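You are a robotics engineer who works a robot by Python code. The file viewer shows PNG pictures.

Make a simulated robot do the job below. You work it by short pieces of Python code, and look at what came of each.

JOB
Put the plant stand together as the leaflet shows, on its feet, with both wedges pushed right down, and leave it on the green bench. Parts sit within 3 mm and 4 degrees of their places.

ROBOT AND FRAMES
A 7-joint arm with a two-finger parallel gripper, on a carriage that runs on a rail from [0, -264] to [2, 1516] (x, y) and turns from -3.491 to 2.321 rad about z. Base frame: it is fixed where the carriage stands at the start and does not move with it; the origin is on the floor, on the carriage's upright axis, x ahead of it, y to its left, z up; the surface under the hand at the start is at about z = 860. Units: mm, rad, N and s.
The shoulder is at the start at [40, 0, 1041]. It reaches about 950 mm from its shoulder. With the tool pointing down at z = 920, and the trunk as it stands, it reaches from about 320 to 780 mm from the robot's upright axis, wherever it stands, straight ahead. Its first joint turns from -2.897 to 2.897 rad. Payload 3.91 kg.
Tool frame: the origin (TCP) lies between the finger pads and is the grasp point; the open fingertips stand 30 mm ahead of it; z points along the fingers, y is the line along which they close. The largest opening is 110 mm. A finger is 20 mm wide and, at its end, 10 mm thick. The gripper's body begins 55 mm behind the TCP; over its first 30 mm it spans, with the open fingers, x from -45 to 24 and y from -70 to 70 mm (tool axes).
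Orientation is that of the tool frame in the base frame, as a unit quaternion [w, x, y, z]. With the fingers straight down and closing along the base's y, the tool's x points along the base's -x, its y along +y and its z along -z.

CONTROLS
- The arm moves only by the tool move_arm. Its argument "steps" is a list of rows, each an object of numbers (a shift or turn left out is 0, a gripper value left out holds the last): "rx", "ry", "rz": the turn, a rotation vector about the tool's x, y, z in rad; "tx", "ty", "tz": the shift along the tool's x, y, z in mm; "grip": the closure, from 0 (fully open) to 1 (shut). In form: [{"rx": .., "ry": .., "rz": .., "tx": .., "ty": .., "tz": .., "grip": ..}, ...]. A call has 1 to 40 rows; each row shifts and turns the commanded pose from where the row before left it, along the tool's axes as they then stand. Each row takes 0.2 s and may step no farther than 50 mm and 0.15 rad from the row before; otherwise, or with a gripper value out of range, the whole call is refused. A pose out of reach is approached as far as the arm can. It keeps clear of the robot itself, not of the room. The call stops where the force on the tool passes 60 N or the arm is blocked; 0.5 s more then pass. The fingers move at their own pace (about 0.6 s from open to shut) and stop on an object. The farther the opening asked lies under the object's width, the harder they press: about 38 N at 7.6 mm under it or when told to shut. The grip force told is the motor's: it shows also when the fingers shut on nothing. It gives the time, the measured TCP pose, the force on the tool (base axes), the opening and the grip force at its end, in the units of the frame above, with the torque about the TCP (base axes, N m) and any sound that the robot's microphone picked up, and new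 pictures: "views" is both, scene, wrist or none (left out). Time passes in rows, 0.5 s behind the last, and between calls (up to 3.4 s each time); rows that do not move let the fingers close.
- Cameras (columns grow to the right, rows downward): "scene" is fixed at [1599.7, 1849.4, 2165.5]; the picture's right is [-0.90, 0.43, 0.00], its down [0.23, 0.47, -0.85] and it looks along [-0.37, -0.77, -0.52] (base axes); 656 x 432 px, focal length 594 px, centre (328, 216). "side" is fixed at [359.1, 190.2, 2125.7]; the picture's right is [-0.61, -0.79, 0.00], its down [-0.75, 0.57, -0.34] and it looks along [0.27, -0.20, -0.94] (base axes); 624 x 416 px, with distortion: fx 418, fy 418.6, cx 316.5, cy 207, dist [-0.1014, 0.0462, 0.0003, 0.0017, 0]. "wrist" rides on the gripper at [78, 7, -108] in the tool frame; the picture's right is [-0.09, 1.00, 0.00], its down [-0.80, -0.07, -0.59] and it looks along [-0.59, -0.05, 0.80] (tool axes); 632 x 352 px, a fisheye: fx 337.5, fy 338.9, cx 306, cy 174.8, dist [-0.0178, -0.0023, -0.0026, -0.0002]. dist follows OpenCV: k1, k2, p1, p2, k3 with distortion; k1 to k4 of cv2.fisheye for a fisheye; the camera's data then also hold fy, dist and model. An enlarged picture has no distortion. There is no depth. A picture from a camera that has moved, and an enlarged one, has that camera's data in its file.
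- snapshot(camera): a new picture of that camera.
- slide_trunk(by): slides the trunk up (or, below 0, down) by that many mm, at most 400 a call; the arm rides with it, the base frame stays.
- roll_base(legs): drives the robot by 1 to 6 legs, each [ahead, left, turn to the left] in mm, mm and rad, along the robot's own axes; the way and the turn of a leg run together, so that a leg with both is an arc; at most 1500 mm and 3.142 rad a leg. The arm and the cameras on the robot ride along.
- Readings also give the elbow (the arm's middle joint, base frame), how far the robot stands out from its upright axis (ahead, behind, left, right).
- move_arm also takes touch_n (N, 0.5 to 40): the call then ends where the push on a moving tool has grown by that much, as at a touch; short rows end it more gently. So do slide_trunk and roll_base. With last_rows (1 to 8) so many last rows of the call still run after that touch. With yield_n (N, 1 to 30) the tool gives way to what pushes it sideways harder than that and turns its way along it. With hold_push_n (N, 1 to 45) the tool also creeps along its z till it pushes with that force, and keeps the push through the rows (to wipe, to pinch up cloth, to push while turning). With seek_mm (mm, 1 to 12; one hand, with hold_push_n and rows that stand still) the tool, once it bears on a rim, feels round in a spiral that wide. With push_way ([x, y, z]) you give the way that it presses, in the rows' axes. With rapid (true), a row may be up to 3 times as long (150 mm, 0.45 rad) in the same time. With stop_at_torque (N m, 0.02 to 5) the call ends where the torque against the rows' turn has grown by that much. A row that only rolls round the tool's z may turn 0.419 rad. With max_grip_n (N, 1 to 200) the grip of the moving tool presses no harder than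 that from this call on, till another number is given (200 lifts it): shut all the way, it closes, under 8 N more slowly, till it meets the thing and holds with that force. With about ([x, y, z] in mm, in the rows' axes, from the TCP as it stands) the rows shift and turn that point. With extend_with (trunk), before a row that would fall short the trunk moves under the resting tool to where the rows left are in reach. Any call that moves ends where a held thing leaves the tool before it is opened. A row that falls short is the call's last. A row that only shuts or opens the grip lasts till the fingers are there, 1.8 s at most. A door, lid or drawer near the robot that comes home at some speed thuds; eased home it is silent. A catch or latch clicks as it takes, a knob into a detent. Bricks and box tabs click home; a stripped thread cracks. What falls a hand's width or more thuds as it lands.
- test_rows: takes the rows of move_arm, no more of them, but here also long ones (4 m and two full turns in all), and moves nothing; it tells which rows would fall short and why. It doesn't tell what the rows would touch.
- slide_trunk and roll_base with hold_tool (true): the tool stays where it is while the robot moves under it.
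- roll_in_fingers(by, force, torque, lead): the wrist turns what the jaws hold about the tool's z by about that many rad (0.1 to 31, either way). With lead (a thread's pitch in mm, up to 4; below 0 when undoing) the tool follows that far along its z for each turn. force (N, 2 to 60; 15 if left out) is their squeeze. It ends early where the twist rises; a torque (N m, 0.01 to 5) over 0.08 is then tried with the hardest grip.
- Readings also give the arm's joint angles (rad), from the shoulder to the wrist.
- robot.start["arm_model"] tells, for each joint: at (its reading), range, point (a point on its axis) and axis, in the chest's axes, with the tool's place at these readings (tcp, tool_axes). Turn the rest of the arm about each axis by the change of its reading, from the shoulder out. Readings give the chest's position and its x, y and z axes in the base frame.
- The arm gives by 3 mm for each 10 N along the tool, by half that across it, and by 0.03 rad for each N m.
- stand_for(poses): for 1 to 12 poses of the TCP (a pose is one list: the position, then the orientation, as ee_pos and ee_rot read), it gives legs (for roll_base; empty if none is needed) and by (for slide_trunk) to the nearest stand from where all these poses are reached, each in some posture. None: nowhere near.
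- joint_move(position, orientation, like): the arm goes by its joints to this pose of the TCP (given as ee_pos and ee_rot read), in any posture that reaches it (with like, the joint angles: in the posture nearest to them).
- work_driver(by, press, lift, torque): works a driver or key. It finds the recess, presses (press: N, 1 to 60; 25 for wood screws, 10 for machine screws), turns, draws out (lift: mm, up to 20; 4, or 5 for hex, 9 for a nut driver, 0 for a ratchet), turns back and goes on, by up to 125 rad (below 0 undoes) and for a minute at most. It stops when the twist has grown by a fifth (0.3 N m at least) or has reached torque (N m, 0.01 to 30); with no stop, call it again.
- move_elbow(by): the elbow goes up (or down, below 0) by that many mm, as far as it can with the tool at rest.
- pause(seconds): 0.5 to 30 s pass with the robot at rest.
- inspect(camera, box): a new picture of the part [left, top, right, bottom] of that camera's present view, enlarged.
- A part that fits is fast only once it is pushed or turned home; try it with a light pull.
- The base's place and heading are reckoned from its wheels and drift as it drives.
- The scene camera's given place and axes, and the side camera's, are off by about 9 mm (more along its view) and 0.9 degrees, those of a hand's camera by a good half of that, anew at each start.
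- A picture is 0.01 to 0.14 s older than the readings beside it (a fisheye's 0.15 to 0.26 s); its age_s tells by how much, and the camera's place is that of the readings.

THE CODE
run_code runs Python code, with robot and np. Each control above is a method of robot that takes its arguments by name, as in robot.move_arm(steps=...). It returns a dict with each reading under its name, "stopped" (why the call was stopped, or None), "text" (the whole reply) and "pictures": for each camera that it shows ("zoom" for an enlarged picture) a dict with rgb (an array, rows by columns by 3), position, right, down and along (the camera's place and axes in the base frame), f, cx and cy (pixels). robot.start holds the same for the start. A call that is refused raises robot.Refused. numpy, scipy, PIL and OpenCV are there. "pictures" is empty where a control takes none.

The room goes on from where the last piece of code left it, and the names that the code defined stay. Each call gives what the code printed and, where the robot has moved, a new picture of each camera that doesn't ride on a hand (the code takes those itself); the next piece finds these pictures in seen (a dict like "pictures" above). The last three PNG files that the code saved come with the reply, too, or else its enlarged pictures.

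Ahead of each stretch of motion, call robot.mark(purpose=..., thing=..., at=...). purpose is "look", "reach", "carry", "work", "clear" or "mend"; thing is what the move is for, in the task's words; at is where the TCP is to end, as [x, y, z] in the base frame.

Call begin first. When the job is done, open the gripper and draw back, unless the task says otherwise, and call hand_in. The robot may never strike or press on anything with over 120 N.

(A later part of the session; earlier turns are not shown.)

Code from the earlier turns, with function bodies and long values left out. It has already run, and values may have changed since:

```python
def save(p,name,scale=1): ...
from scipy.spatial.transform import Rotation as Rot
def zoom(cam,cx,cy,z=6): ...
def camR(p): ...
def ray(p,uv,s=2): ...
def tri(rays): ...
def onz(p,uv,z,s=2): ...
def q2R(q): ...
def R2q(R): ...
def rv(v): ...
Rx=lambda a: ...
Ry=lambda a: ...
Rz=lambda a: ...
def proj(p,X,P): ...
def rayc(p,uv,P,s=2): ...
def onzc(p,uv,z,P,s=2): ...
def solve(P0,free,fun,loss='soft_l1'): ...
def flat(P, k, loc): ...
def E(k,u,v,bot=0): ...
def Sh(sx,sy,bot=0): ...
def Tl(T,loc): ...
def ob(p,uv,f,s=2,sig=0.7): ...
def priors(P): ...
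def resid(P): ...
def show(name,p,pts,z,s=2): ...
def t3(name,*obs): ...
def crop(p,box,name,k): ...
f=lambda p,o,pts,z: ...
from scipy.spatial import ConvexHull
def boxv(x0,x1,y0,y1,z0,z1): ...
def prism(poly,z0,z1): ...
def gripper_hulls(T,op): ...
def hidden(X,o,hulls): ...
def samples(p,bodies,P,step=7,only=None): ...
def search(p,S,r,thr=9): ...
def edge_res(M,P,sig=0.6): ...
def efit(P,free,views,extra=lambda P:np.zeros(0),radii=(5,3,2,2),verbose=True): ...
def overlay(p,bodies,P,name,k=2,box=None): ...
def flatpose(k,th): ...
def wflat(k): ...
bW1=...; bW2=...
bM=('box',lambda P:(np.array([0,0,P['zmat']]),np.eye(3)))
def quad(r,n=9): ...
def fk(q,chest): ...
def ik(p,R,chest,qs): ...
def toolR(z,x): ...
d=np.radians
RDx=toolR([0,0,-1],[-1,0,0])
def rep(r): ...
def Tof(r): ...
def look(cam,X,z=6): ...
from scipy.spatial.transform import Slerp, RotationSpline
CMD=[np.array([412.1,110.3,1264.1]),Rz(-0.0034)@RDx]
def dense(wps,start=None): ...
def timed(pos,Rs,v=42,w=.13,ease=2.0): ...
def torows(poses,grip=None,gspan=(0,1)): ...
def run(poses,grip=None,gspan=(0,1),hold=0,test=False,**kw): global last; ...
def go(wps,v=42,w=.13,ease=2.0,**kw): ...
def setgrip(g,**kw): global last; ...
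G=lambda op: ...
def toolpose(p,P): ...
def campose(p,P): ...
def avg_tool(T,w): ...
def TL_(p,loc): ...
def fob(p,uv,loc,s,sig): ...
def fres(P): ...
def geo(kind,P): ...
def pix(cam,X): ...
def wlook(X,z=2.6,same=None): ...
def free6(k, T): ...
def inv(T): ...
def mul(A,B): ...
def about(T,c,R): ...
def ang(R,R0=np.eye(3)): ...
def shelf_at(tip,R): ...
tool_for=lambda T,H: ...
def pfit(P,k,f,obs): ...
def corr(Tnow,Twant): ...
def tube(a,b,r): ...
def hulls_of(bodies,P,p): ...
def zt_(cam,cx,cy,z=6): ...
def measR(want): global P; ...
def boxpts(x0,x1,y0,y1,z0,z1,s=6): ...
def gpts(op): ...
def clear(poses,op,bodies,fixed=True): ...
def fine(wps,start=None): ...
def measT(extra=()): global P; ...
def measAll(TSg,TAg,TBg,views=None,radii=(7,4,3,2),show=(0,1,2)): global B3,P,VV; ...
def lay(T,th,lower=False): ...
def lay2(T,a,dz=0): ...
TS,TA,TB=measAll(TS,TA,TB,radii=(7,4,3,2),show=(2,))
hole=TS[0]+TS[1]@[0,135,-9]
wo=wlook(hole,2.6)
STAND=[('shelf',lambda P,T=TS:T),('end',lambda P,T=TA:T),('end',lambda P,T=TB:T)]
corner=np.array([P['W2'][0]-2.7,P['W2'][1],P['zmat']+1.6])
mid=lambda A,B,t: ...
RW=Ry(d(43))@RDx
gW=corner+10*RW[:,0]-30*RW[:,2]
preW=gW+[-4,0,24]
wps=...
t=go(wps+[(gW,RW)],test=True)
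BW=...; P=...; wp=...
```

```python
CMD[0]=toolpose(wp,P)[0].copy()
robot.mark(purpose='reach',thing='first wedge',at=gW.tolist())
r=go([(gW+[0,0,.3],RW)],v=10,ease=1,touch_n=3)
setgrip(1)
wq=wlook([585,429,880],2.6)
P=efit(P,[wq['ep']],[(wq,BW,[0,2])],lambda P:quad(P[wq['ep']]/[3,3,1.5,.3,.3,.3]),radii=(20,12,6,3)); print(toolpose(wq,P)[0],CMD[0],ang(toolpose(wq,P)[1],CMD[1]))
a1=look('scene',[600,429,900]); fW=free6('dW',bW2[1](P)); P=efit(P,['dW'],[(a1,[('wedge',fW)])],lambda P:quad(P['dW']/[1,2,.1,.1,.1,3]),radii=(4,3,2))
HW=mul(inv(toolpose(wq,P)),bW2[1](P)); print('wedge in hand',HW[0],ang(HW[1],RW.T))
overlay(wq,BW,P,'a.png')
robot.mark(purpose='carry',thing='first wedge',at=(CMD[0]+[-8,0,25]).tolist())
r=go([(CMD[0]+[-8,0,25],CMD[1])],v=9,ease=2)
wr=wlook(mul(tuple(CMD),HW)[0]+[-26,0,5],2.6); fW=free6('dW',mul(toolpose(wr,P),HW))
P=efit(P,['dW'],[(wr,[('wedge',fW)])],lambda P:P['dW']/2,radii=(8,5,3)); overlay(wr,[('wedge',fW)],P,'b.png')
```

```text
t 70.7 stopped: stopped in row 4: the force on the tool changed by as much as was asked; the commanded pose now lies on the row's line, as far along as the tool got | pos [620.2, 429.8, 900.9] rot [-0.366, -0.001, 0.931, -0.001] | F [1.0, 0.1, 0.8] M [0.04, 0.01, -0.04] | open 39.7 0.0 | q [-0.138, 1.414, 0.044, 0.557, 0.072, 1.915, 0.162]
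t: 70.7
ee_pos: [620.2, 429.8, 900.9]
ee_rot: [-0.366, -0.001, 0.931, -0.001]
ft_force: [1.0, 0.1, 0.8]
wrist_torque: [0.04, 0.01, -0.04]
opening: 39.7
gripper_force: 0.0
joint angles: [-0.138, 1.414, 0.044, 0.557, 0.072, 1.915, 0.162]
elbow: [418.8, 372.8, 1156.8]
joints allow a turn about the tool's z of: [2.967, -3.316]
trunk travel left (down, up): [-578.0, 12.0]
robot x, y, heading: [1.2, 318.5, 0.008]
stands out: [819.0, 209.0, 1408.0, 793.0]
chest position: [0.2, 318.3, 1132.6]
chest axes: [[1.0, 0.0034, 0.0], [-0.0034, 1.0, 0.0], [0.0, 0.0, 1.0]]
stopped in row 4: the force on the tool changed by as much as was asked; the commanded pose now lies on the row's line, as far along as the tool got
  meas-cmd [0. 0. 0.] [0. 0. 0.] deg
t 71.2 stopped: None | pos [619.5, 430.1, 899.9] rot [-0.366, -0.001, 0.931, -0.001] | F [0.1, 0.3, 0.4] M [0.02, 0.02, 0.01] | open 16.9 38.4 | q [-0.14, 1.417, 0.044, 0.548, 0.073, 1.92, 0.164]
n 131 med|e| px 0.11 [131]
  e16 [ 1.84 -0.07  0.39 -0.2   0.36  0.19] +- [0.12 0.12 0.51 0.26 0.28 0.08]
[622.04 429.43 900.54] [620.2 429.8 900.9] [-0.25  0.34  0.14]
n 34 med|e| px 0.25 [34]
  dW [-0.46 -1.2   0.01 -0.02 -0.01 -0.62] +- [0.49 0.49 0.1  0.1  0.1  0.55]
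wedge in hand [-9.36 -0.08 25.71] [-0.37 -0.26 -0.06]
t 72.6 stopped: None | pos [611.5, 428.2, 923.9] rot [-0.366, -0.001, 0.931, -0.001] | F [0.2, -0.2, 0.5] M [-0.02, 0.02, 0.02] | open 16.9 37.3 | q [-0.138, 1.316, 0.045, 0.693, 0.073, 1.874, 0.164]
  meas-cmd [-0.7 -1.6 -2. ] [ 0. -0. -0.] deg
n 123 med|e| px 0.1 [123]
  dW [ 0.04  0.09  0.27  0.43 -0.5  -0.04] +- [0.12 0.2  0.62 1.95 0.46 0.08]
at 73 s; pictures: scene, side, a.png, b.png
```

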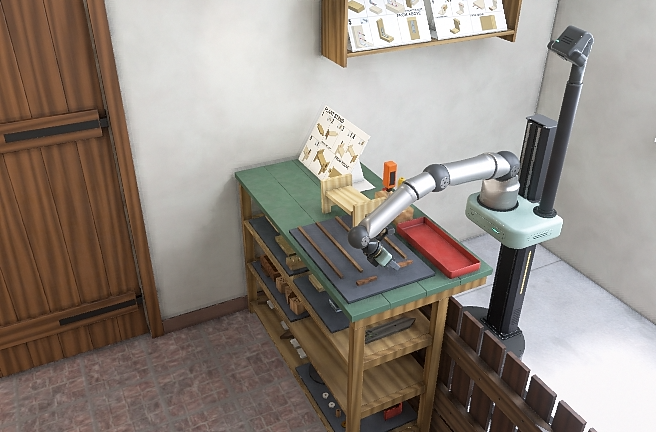

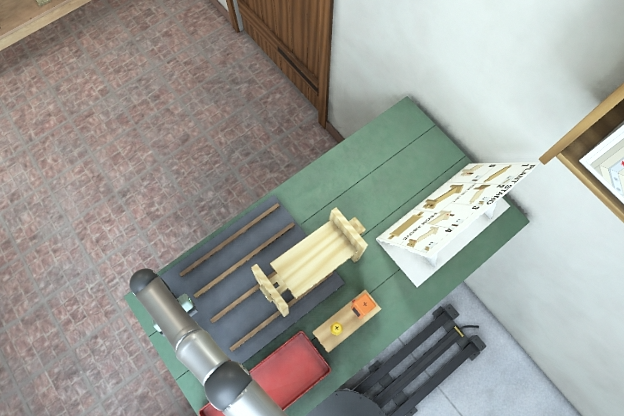

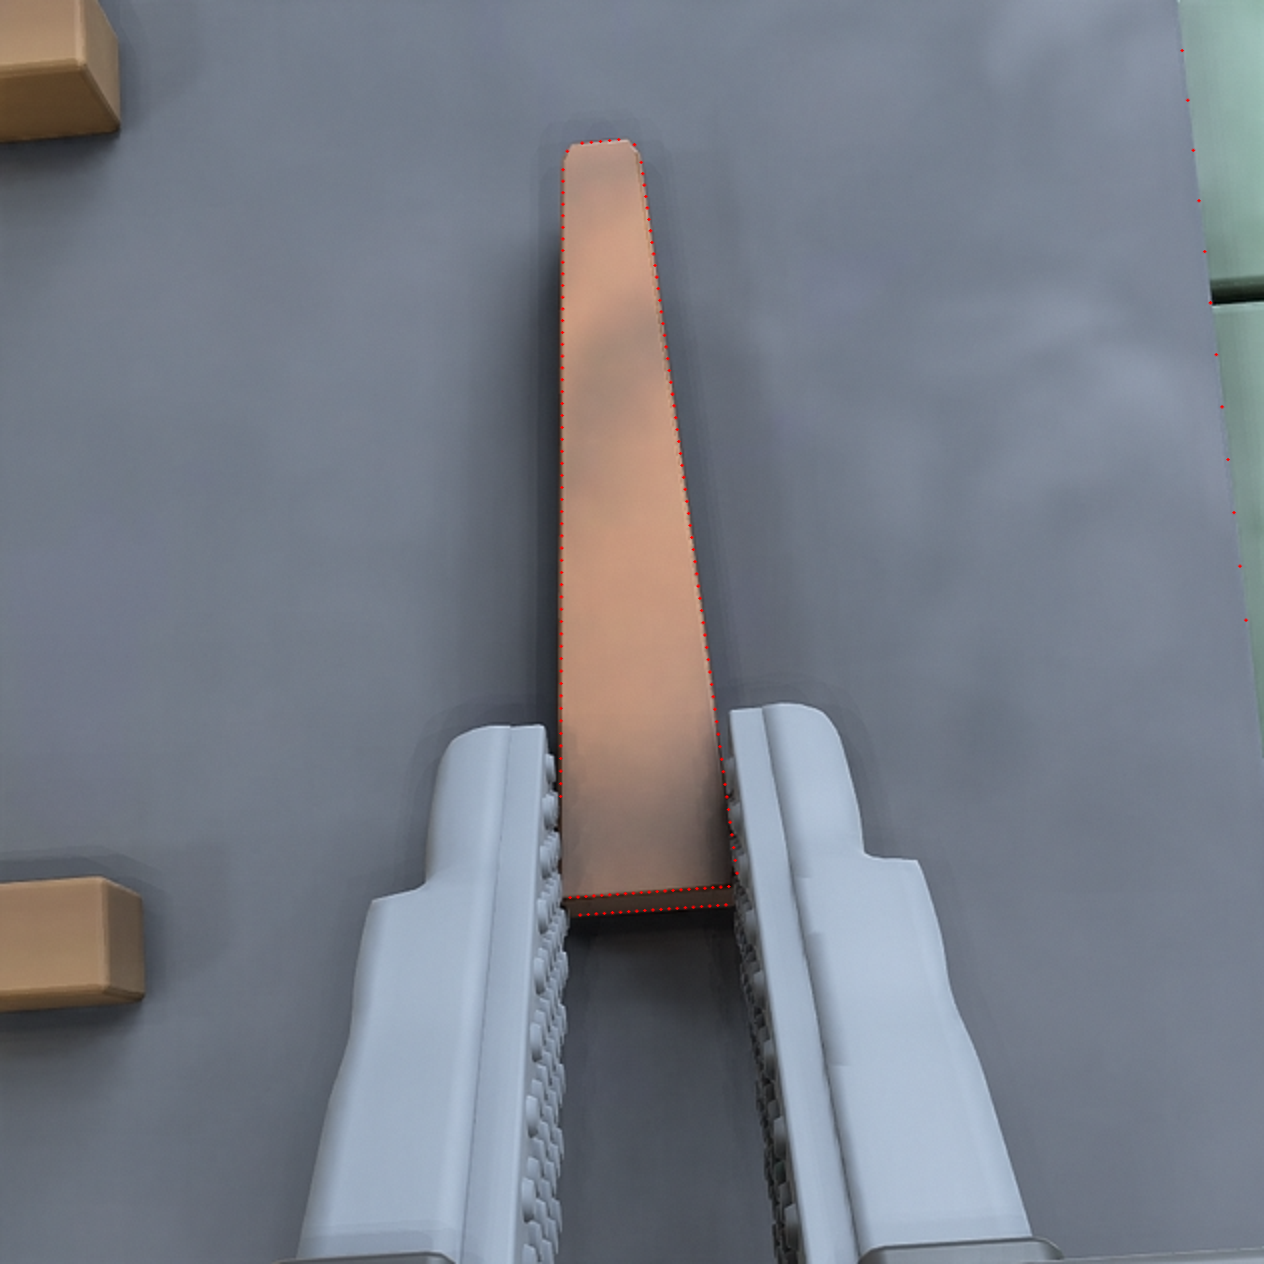

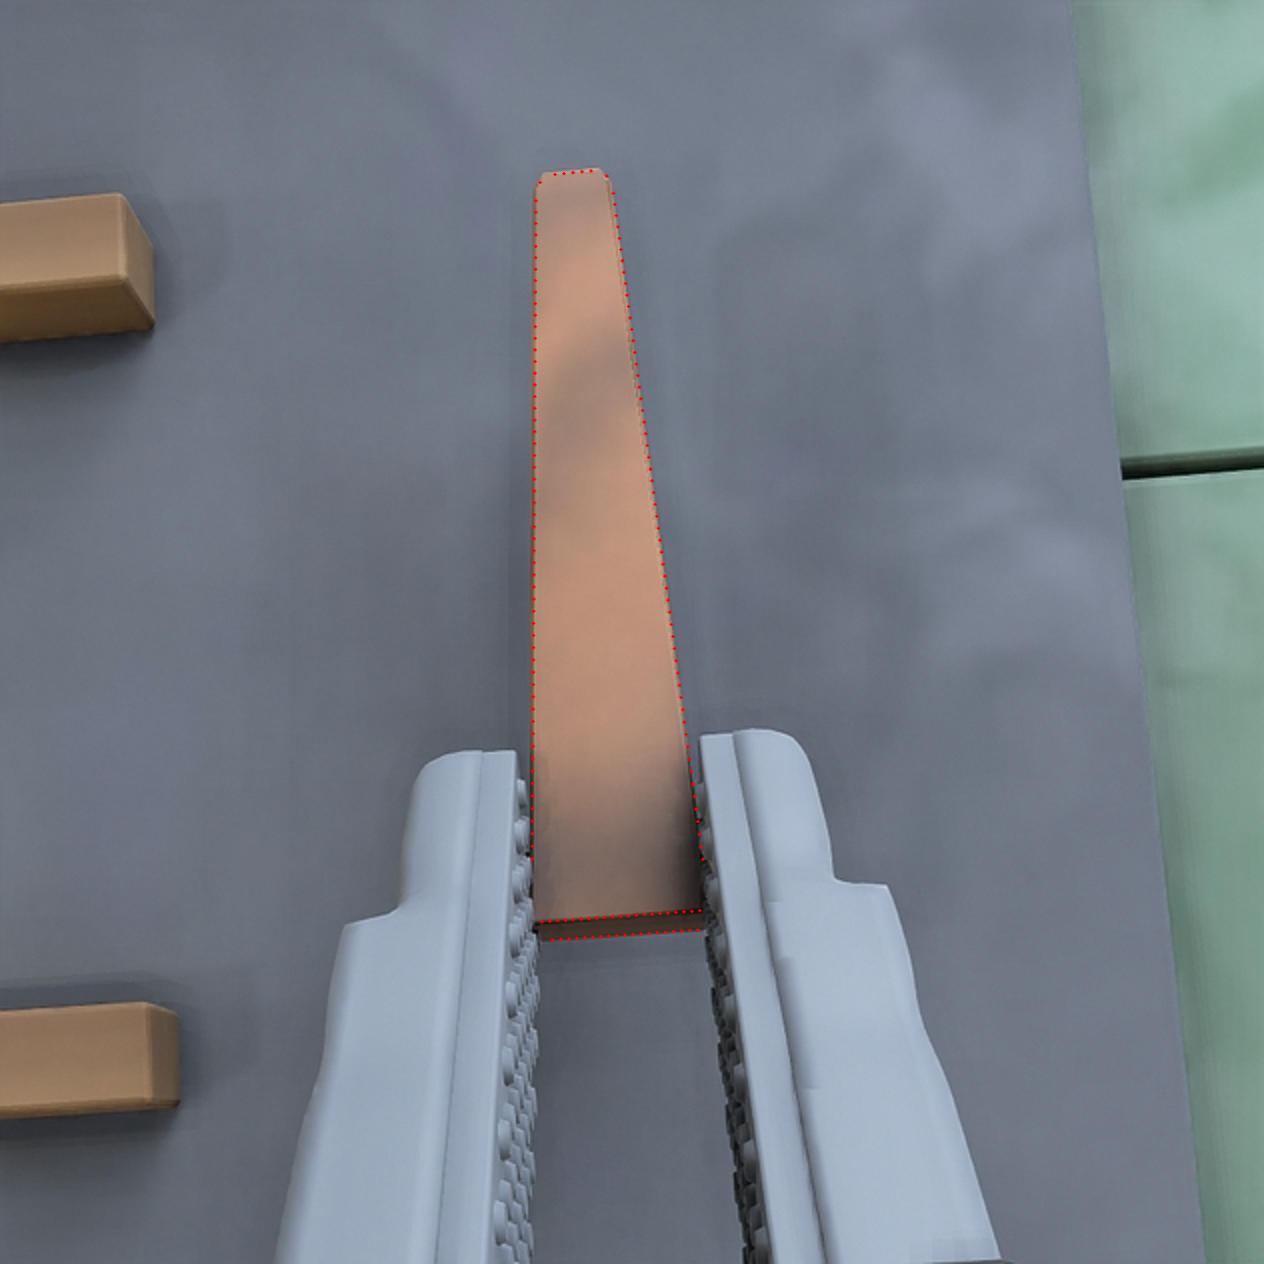

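```python
def wedge_at(TS,s,h,off=135.0,tilt=2.0,dx=0):
    # wedge upright in the hole at end s of the shelf (s=+1: local +Y), tip h above the tenon's top
    u=-TS[1][:,2]; o=s*TS[1][:,1]; y=o*np.sign(o[1]); R=np.c_[u,y,np.cross(u,y)]
    R=rv(np.cross(u,o)*d(tilt))@R
    tip=TS[0]+o*off+u*(8.8+h)+TS[1][:,0]*dx
    return (tip+R[:,0]*P['WL'],R)
wantW=wedge_at(TS,1,12); Te=tool_for(wantW,HW); print(Te[0],Te[1][:,2])
Ra=CMD[1].copy()
wps=[([595,385,1030],mid(Ra,Te[1],.2)),([585,190,1125],mid(Ra,Te[1],.5)),([560,-20,1135],mid(Ra,Te[1],.85)),(Te[0]+[0,-22,62],Te[1]),(Te[0]+[0,-8,20],Te[1]),Te]
F=fine(wps); clear(F,18,STAND)
Hs=[ConvexHull(v@f(P)[1].T+f(P)[0]).equations for kind,f in STAND for v in geo(kind,P)[1]()]
def wclear(F,H,Hs):
    X=np.array([[x,sy*(8.8+x*.061),z] for x in np.arange(-80,1,4) for sy in (-1,1) for z in (-6,6)]); out=[]
    for T in F:
        o,R=mul(T,H); W=X@R.T+o; out.append(min((W@e[:,:3].T+e[:,3]).max(1).min() for e in Hs))
    print('wedge clearance',np.round(out[::3]).astype(int),round(out[-1],1))
wclear(F,HW,Hs); t=go(wps,test=True,v=38,w=.11)
```

```text
[ 536.14 -114.86 1061.26] [ 0.73  0.08 -0.68]
clearance {'fing': (27.1, 'end1', 58), 'body': (22.9, 'leaflet', 57), 'cam': (20.2, 'leaflet', 52)} of 59
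wedge clearance [209 202 190 174 152 122  88  55  25   7  19  56  63  67  71  34  31  29  14   2] 2.0
22 rows: every row is in reach
at 73 s; pictures: scene, side
```

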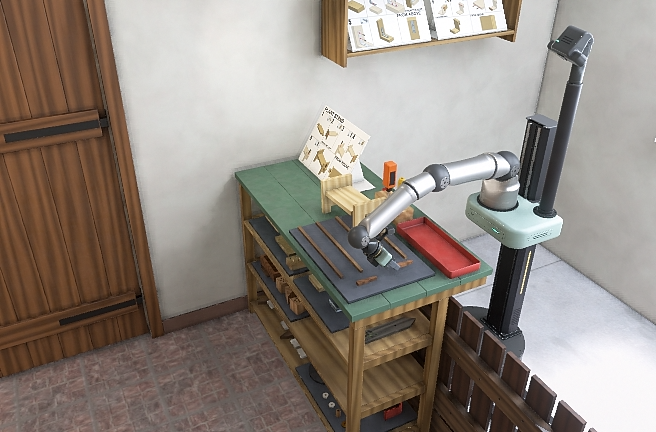

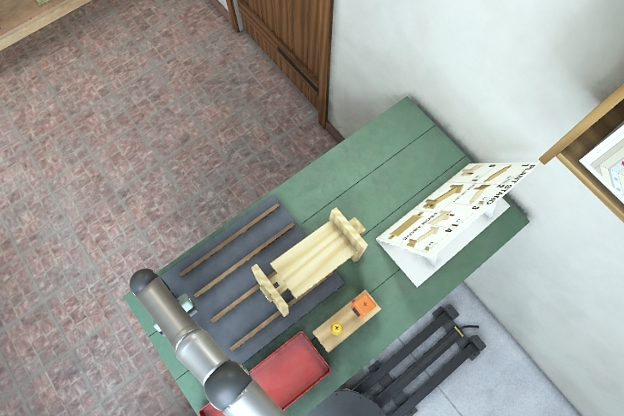

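```python
wantW=wedge_at(TS,1,14,off=140); Te=tool_for(wantW,HW)
wps=[([595,385,1045],mid(Ra,Te[1],.2)),([585,190,1152],mid(Ra,Te[1],.5)),([560,-20,1150],mid(Ra,Te[1],.85)),(Te[0]+[0,-12,62],Te[1]),(Te[0]+[0,-4,20],Te[1]),Te]
F=fine(wps); clear(F,18,STAND); wclear(F,HW,Hs)
robot.mark(purpose='carry',thing='first wedge',at=Te[0].tolist())
r=go(wps,v=36,w=.11,ease=3)
def measW(TSx,s,bodies,showfixed=True):
    global P
    hole=TSx[0]+TSx[1]@[0,s*135,-9]
    w=wlook(hole+[0,0,12],2.6); ep=w['ep']
    fW=lambda P,w=w: mul(toolpose(w,P),HW); Bx=bodies+[('wedge',fW)]
    P=efit(P,[ep],[(w,Bx,[0,1])],lambda P:quad(P[ep]/[3,3,3,.4,.4,.4]),radii=(24,14,7,3,2))
    Tw=fW(P); print('tool',toolpose(w,P)[0],CMD[0],ang(toolpose(w,P)[1],CMD[1]))
    tipl=mul(inv(TSx),(Tw[0]-Tw[1][:,0]*P['WL'],Tw[1]))[0]; print('tip in shelf frame: x %.2f off %.2f h %.2f'%(tipl[0],s*tipl[1],-tipl[2]-8.8),'ang',ang(Tw[1],wedge_at(TSx,s,0)[1]))
    overlay(w,Bx,P,'a.png'); return Tw,w,Bx
Tw,w1_,Bx=measW(TS,1,STAND)
a1=look('scene',Tw[0]+[0,0,-30]); a2=look('side',Tw[0]+[0,0,-60]); overlay(a1,Bx,P,'b.png'); overlay(a2,Bx,P,'c.png')
```

```text
clearance {'fing': (27.6, 'mat', 0), 'body': (23.7, 'leaflet', 57), 'cam': (24.2, 'leaflet', 52)} of 59
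wedge clearance [209 204 194 180 161 135 103  74  41  33  31  44  81  83  84  46  40  34  12   7] 6.9
t 78.1 stopped: None | pos [533.2, -121.1, 1061.3] rot [0.396, 0.029, 0.916, 0.054] | F [1.1, -0.6, -0.1] M [0.0, 0.03, 0.04] | open 16.9 38.2 | q [1.14, 0.705, 0.307, 1.587, 0.932, 0.627, -1.588]
  meas-cmd [-2.9 -1.1 -1.5] [ 0.07 -0.07 -0.22] deg
n 309 med|e| px 0.19 [309]
  e18 [-1.56 -0.37 -1.06  0.25  0.09  0.23] +- [0.17 0.1  0.13 0.05 0.06 0.05]
tool [ 531.72 -121.8  1060.2 ] [ 536.13 -120.02 1062.81] [ 0.25 -0.   -0.1 ]
tip in shelf frame: x -4.38 off 141.65 h 11.58 ang [ 0.25 -0.   -0.1 ]
at 78 s; pictures: scene, side, a.png, b.png, c.png
```

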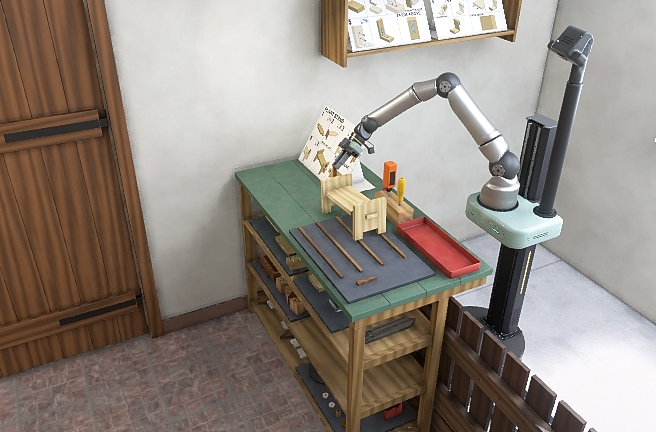

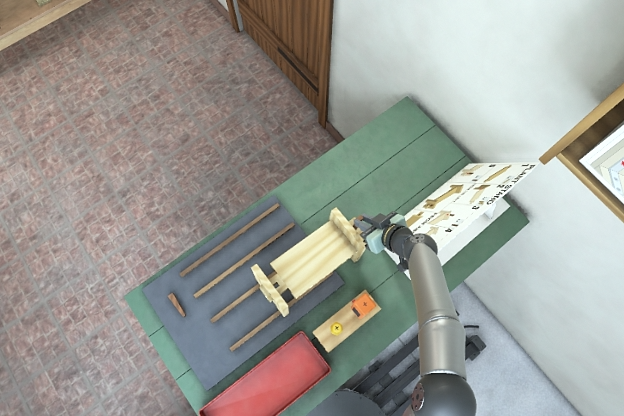

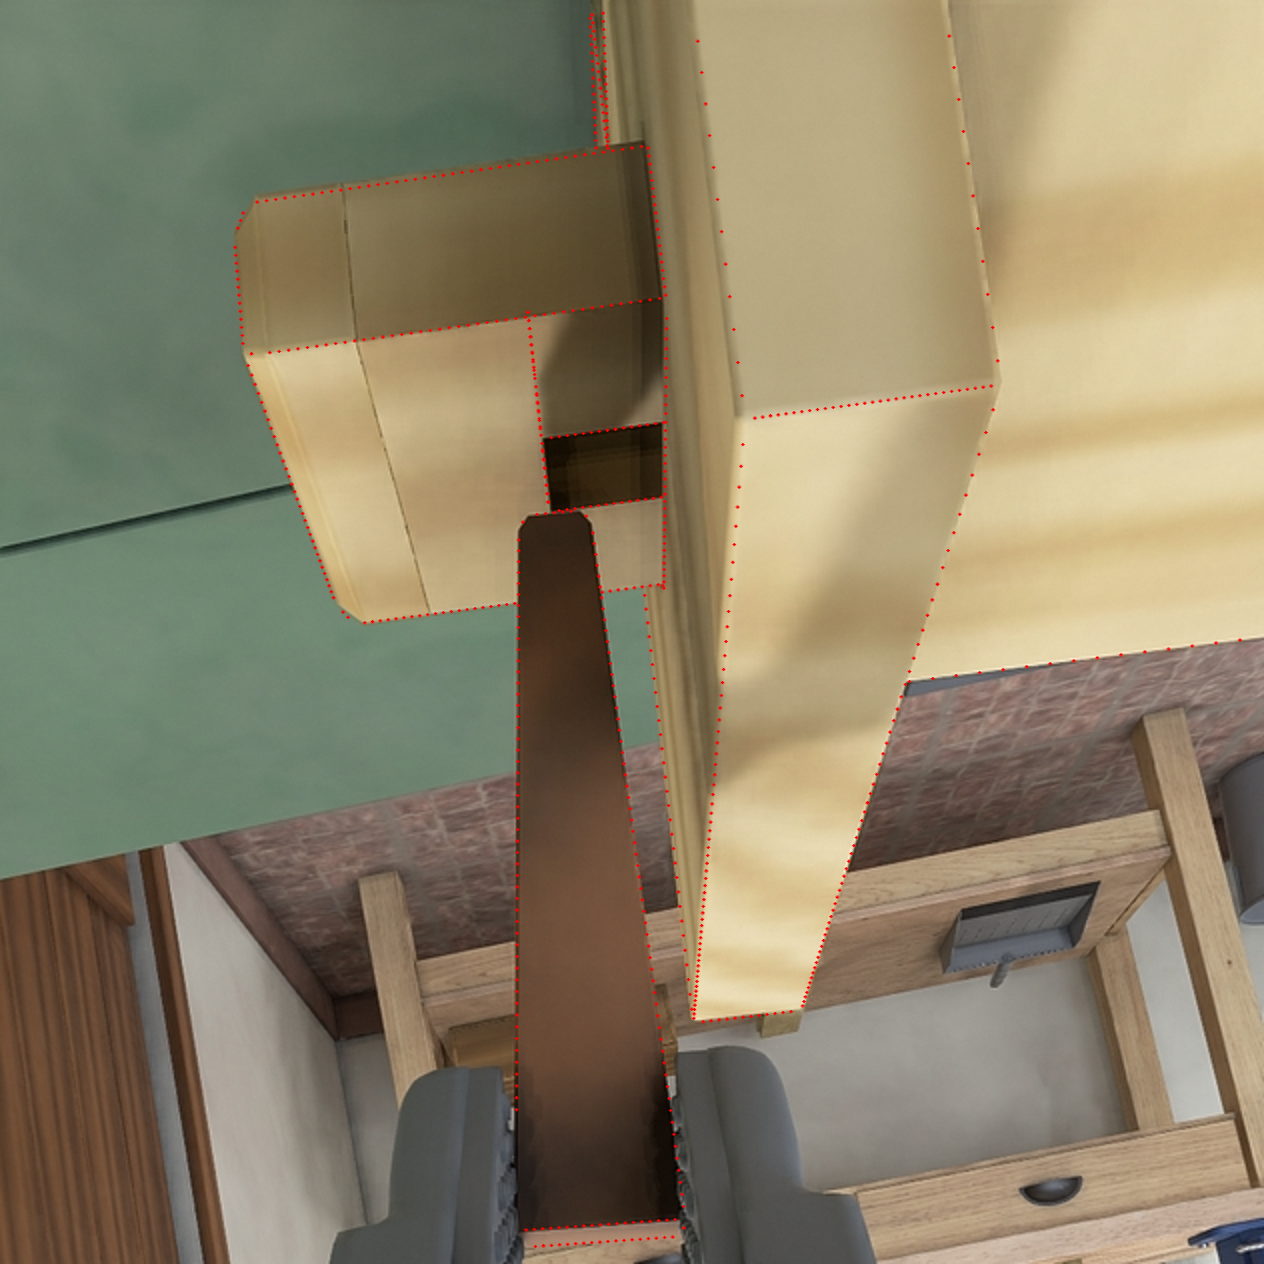

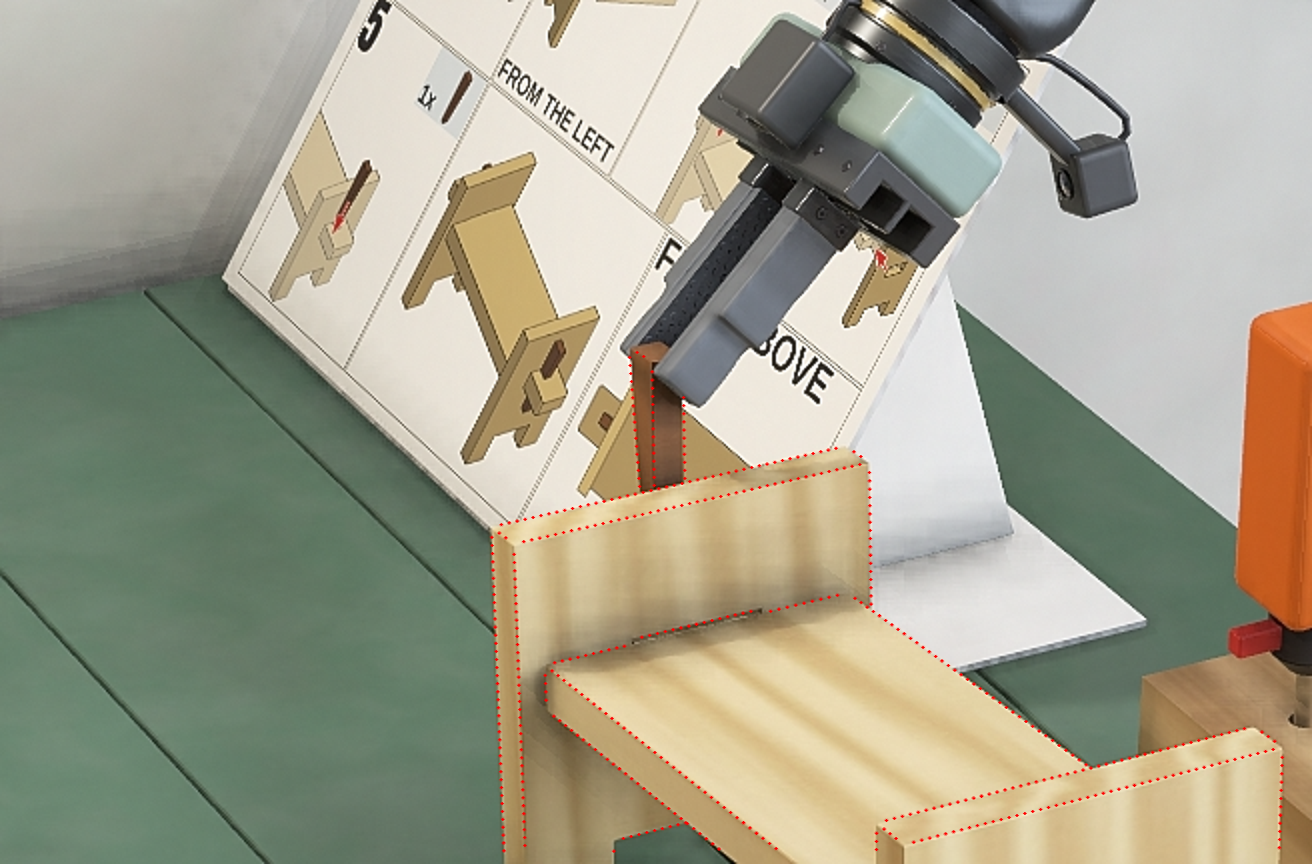

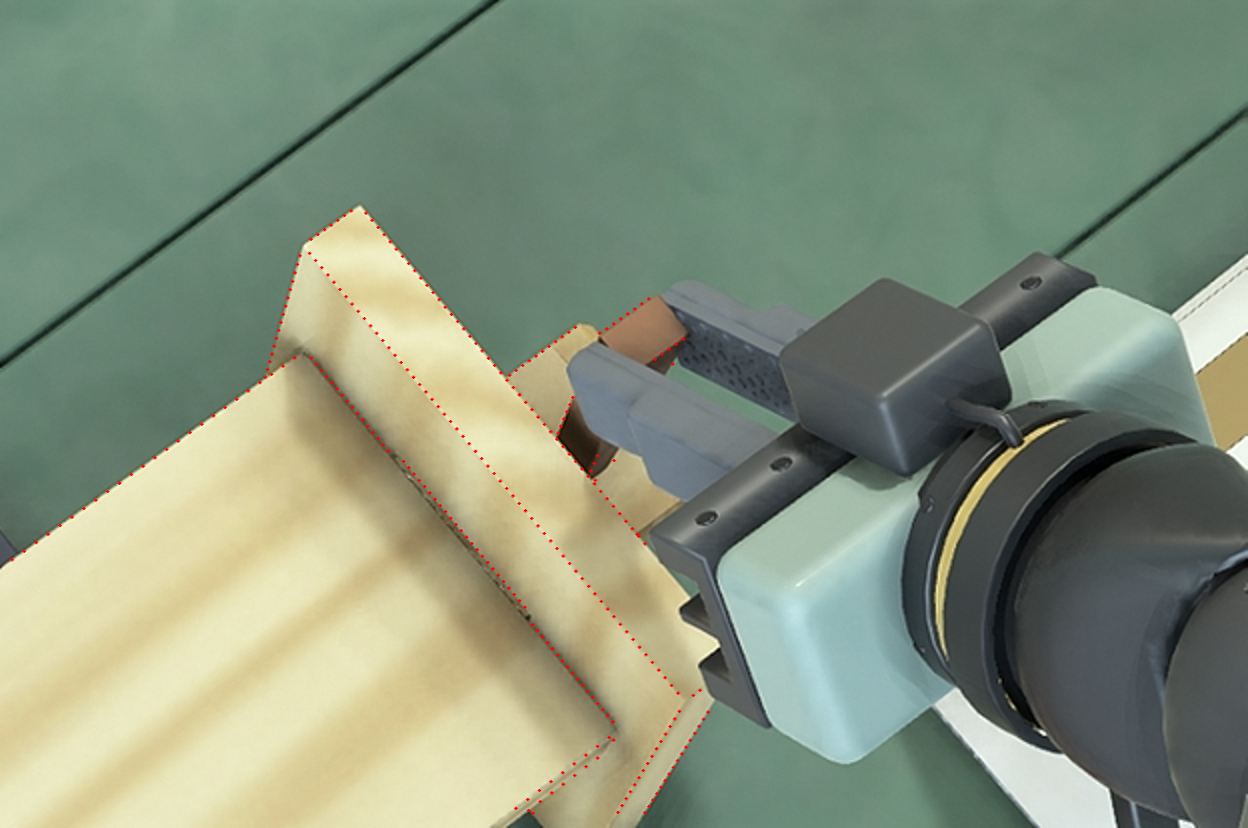

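```python
def measW2(TSx,s,bodies,wrist=True):
    global P,HW
    hole=TSx[0]+TSx[1]@[0,s*135,-9]
    w=wlook(hole+[0,0,12],2.6); ep=w['ep']; P['h']=np.zeros(6)
    fW=lambda P,w=w,H=HW: mul(toolpose(w,P),(H[0]+P['h'][:3],rv(d(P['h'][3:]))@H[1])); Bx=bodies+[('wedge',fW)]
    P=efit(P,[ep],[(w,Bx,[0,1,2])],lambda P:quad(P[ep]/[3,3,3,.4,.4,.4]),radii=(20,12,6,3),verbose=False)
    Tw=fW(P); a1=look('scene',Tw[0]+[0,0,-40]); a2=look('side',Tw[0]+[0,0,-60])
    P=efit(P,[ep,'h'],[(w,Bx),(a1,Bx,[3]),(a2,Bx,[3])],lambda P:np.r_[quad(P[ep]/[3,3,3,.4,.4,.4]),quad(P['h']/[.5,.3,.5,.4,.4,.4])],radii=(3,2))
    Tw=fW(P); HW=mul(inv(toolpose(w,P)),Tw)
    tipl=mul(inv(TSx),(Tw[0]-Tw[1][:,0]*P['WL'],Tw[1]))[0]; print('tip in shelf frame: x %.2f off %.2f h %.2f'%(tipl[0],s*tipl[1],-tipl[2]-8.8),'ang',ang(Tw[1],wedge_at(TSx,s,0)[1]))
    overlay(w,Bx,P,'a.png'); overlay(a1,Bx,P,'b.png',4,(220,120,440,320)); overlay(a2,Bx,P,'c.png',4,(210,110,420,310)); return Tw
want=wedge_at(TS,1,3.5,off=135.6)
Tc=(CMD[0]+(want[0]-want[1][:,0]*80)-(Tw[0]-Tw[1][:,0]*80),CMD[1])
r=go([Tc],v=4,ease=1)
Tw=measW2(TS,1,STAND)
```

```text
t 79.2 stopped: None | pos [538.0, -113.9, 1052.0] rot [0.396, 0.029, 0.916, 0.053] | F [-0.7, 1.8, -0.2] M [0.01, -0.02, 0.03] | open 16.9 38.0 | q [1.138, 0.714, 0.321, 1.604, 0.948, 0.6, -1.609]
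  meas-cmd [-2.5 -0.6 -3.3] [-0.04 -0.07 -0.26] deg
n 376 med|e| px 0.17 [349, 18, 9]
  e19 [-2.46 -2.2  -0.18  0.31  0.16  0.27] +- [0.18 0.09 0.13 0.06 0.05 0.05]
  h [ 0.04 -0.08 -0.29 -0.08  0.11 -0.01] +- [0.12 0.09 0.19 0.29 0.21 0.27]
tip in shelf frame: x -0.86 off 136.45 h 3.59 ang [ 0.29  0.12 -0.01]
at 79 s; pictures: scene, side, a.png, b.png, c.png
```

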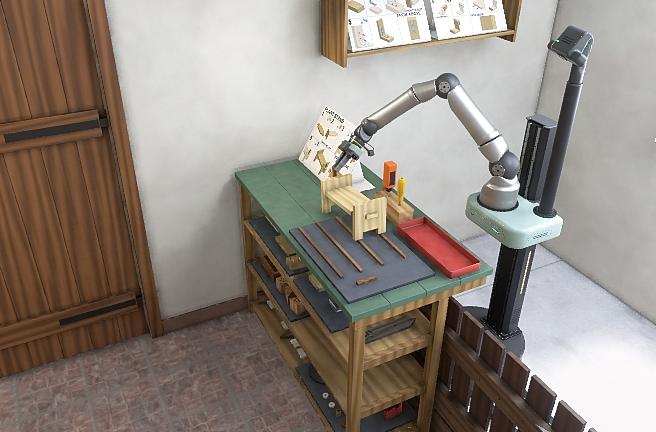

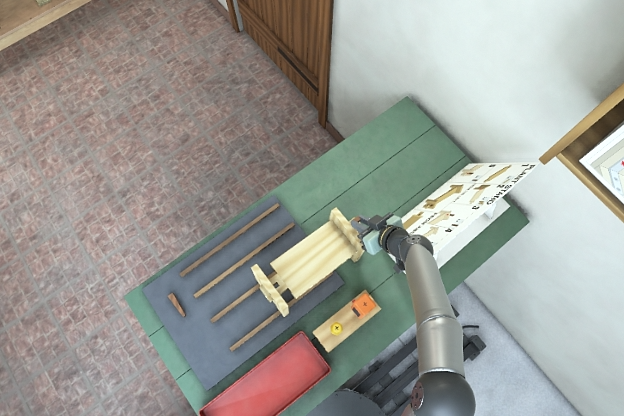

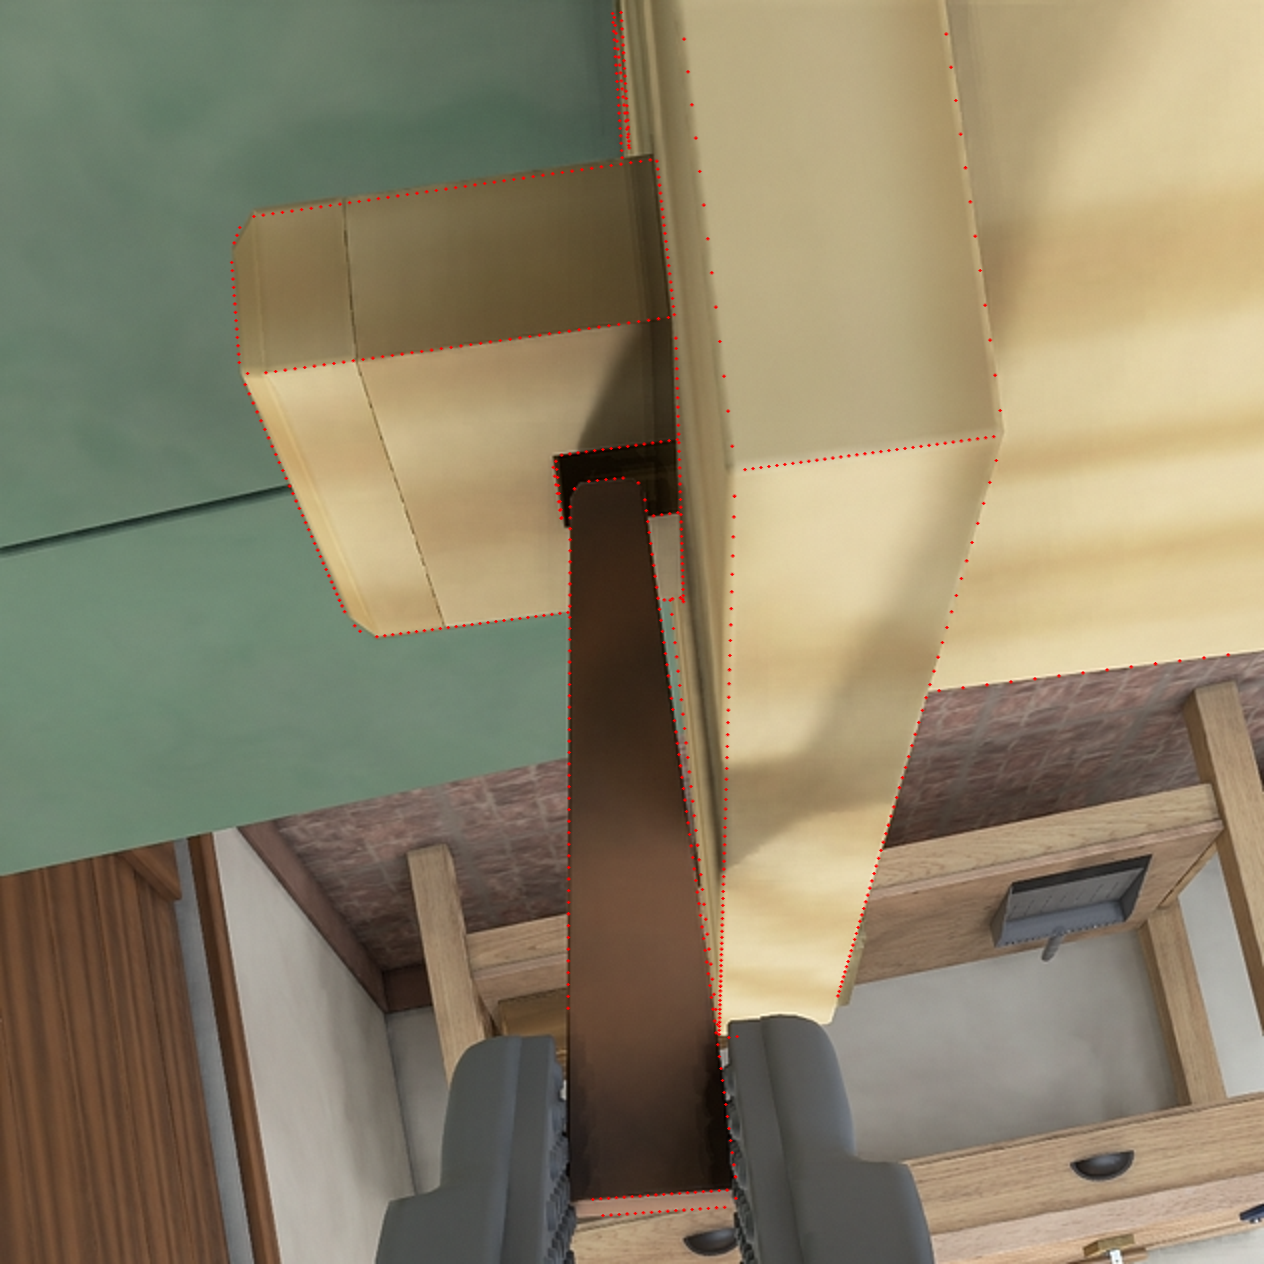

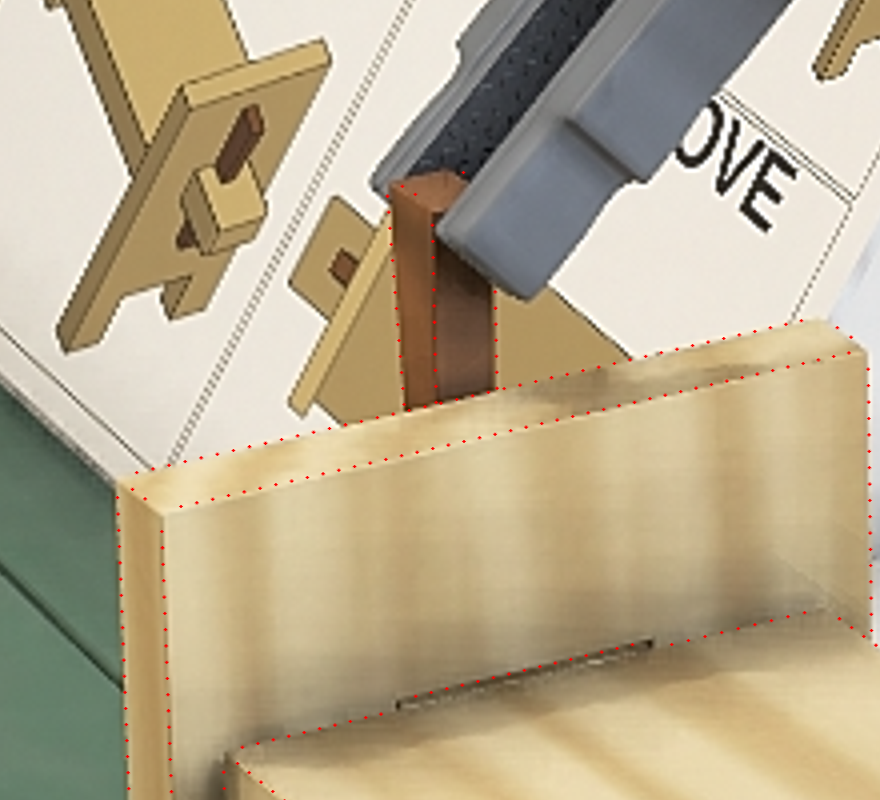

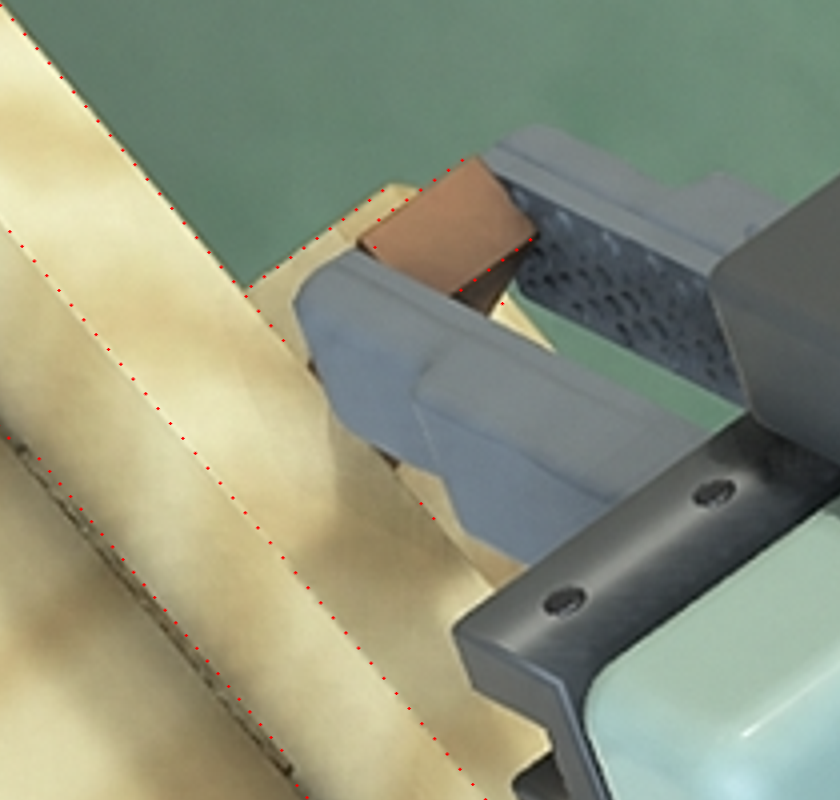

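```python
u=-TS[1][:,2]; o=TS[1][:,1]; p0=CMD[0].copy(); R0_=CMD[1].copy()
poses=[(p0+[.9,0,0]-o*.7-u*z,R0_) for z in (1,2.5,3.8,5,7,10,13,15.5,16.5)]
robot.mark(purpose='work',thing='first wedge',at=poses[-1][0].tolist())
r=run(poses,touch_n=3)
Tw=measW2(TS,1,STAND)
```

```text
t 80.8 stopped: stopped in row 6: the force on the tool changed by as much as was asked; the commanded pose now lies on the row's line, as far along as the tool got | pos [539.3, -111.9, 1051.1] rot [0.396, 0.029, 0.916, 0.054] | F [0.7, 0.0, 0.3] M [0.03, 0.0, -0.02] | open 16.9 37.7 | q [1.138, 0.716, 0.325, 1.606, 0.951, 0.593, -1.613]
t: 80.8
ee_pos: [539.3, -111.9, 1051.1]
ee_rot: [0.396, 0.029, 0.916, 0.054]
ft_force: [0.7, 0.0, 0.3]
wrist_torque: [0.03, 0.0, -0.02]
opening: 16.9
gripper_force: 37.7
joint angles: [1.138, 0.716, 0.325, 1.606, 0.951, 0.593, -1.613]
elbow: [170.2, 72.2, 1396.5]
joints allow a turn about the tool's z of: [4.712, -2.793]
trunk travel left (down, up): [-578.0, 12.0]
robot x, y, heading: [1.2, 318.5, 0.008]
stands out: [566.0, 209.0, 1408.0, 793.0]
chest position: [0.2, 318.3, 1132.6]
chest axes: [[1.0, 0.0034, 0.0], [-0.0034, 1.0, 0.0], [0.0, 0.0, 1.0]]
stopped in row 6: the force on the tool changed by as much as was asked; the commanded pose now lies on the row's line, as far along as the tool got
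  meas-cmd [0. 0. 0.] [0. 0. 0.] deg
n 372 med|e| px 0.2 [348, 18, 6]
  e20 [-1.23 -2.69 -1.8   0.49  0.13  0.25] +- [0.17 0.09 0.11 0.06 0.05 0.05]
  h [ 0.42  0.01 -0.66 -0.06  0.3  -0.02] +- [0.13 0.08 0.19 0.29 0.3  0.27]
tip in shelf frame: x 0.18 off 135.20 h 0.19 ang [0.57 0.39 0.14]
at 81 s; pictures: scene, side, a.png, b.png, c.png
```

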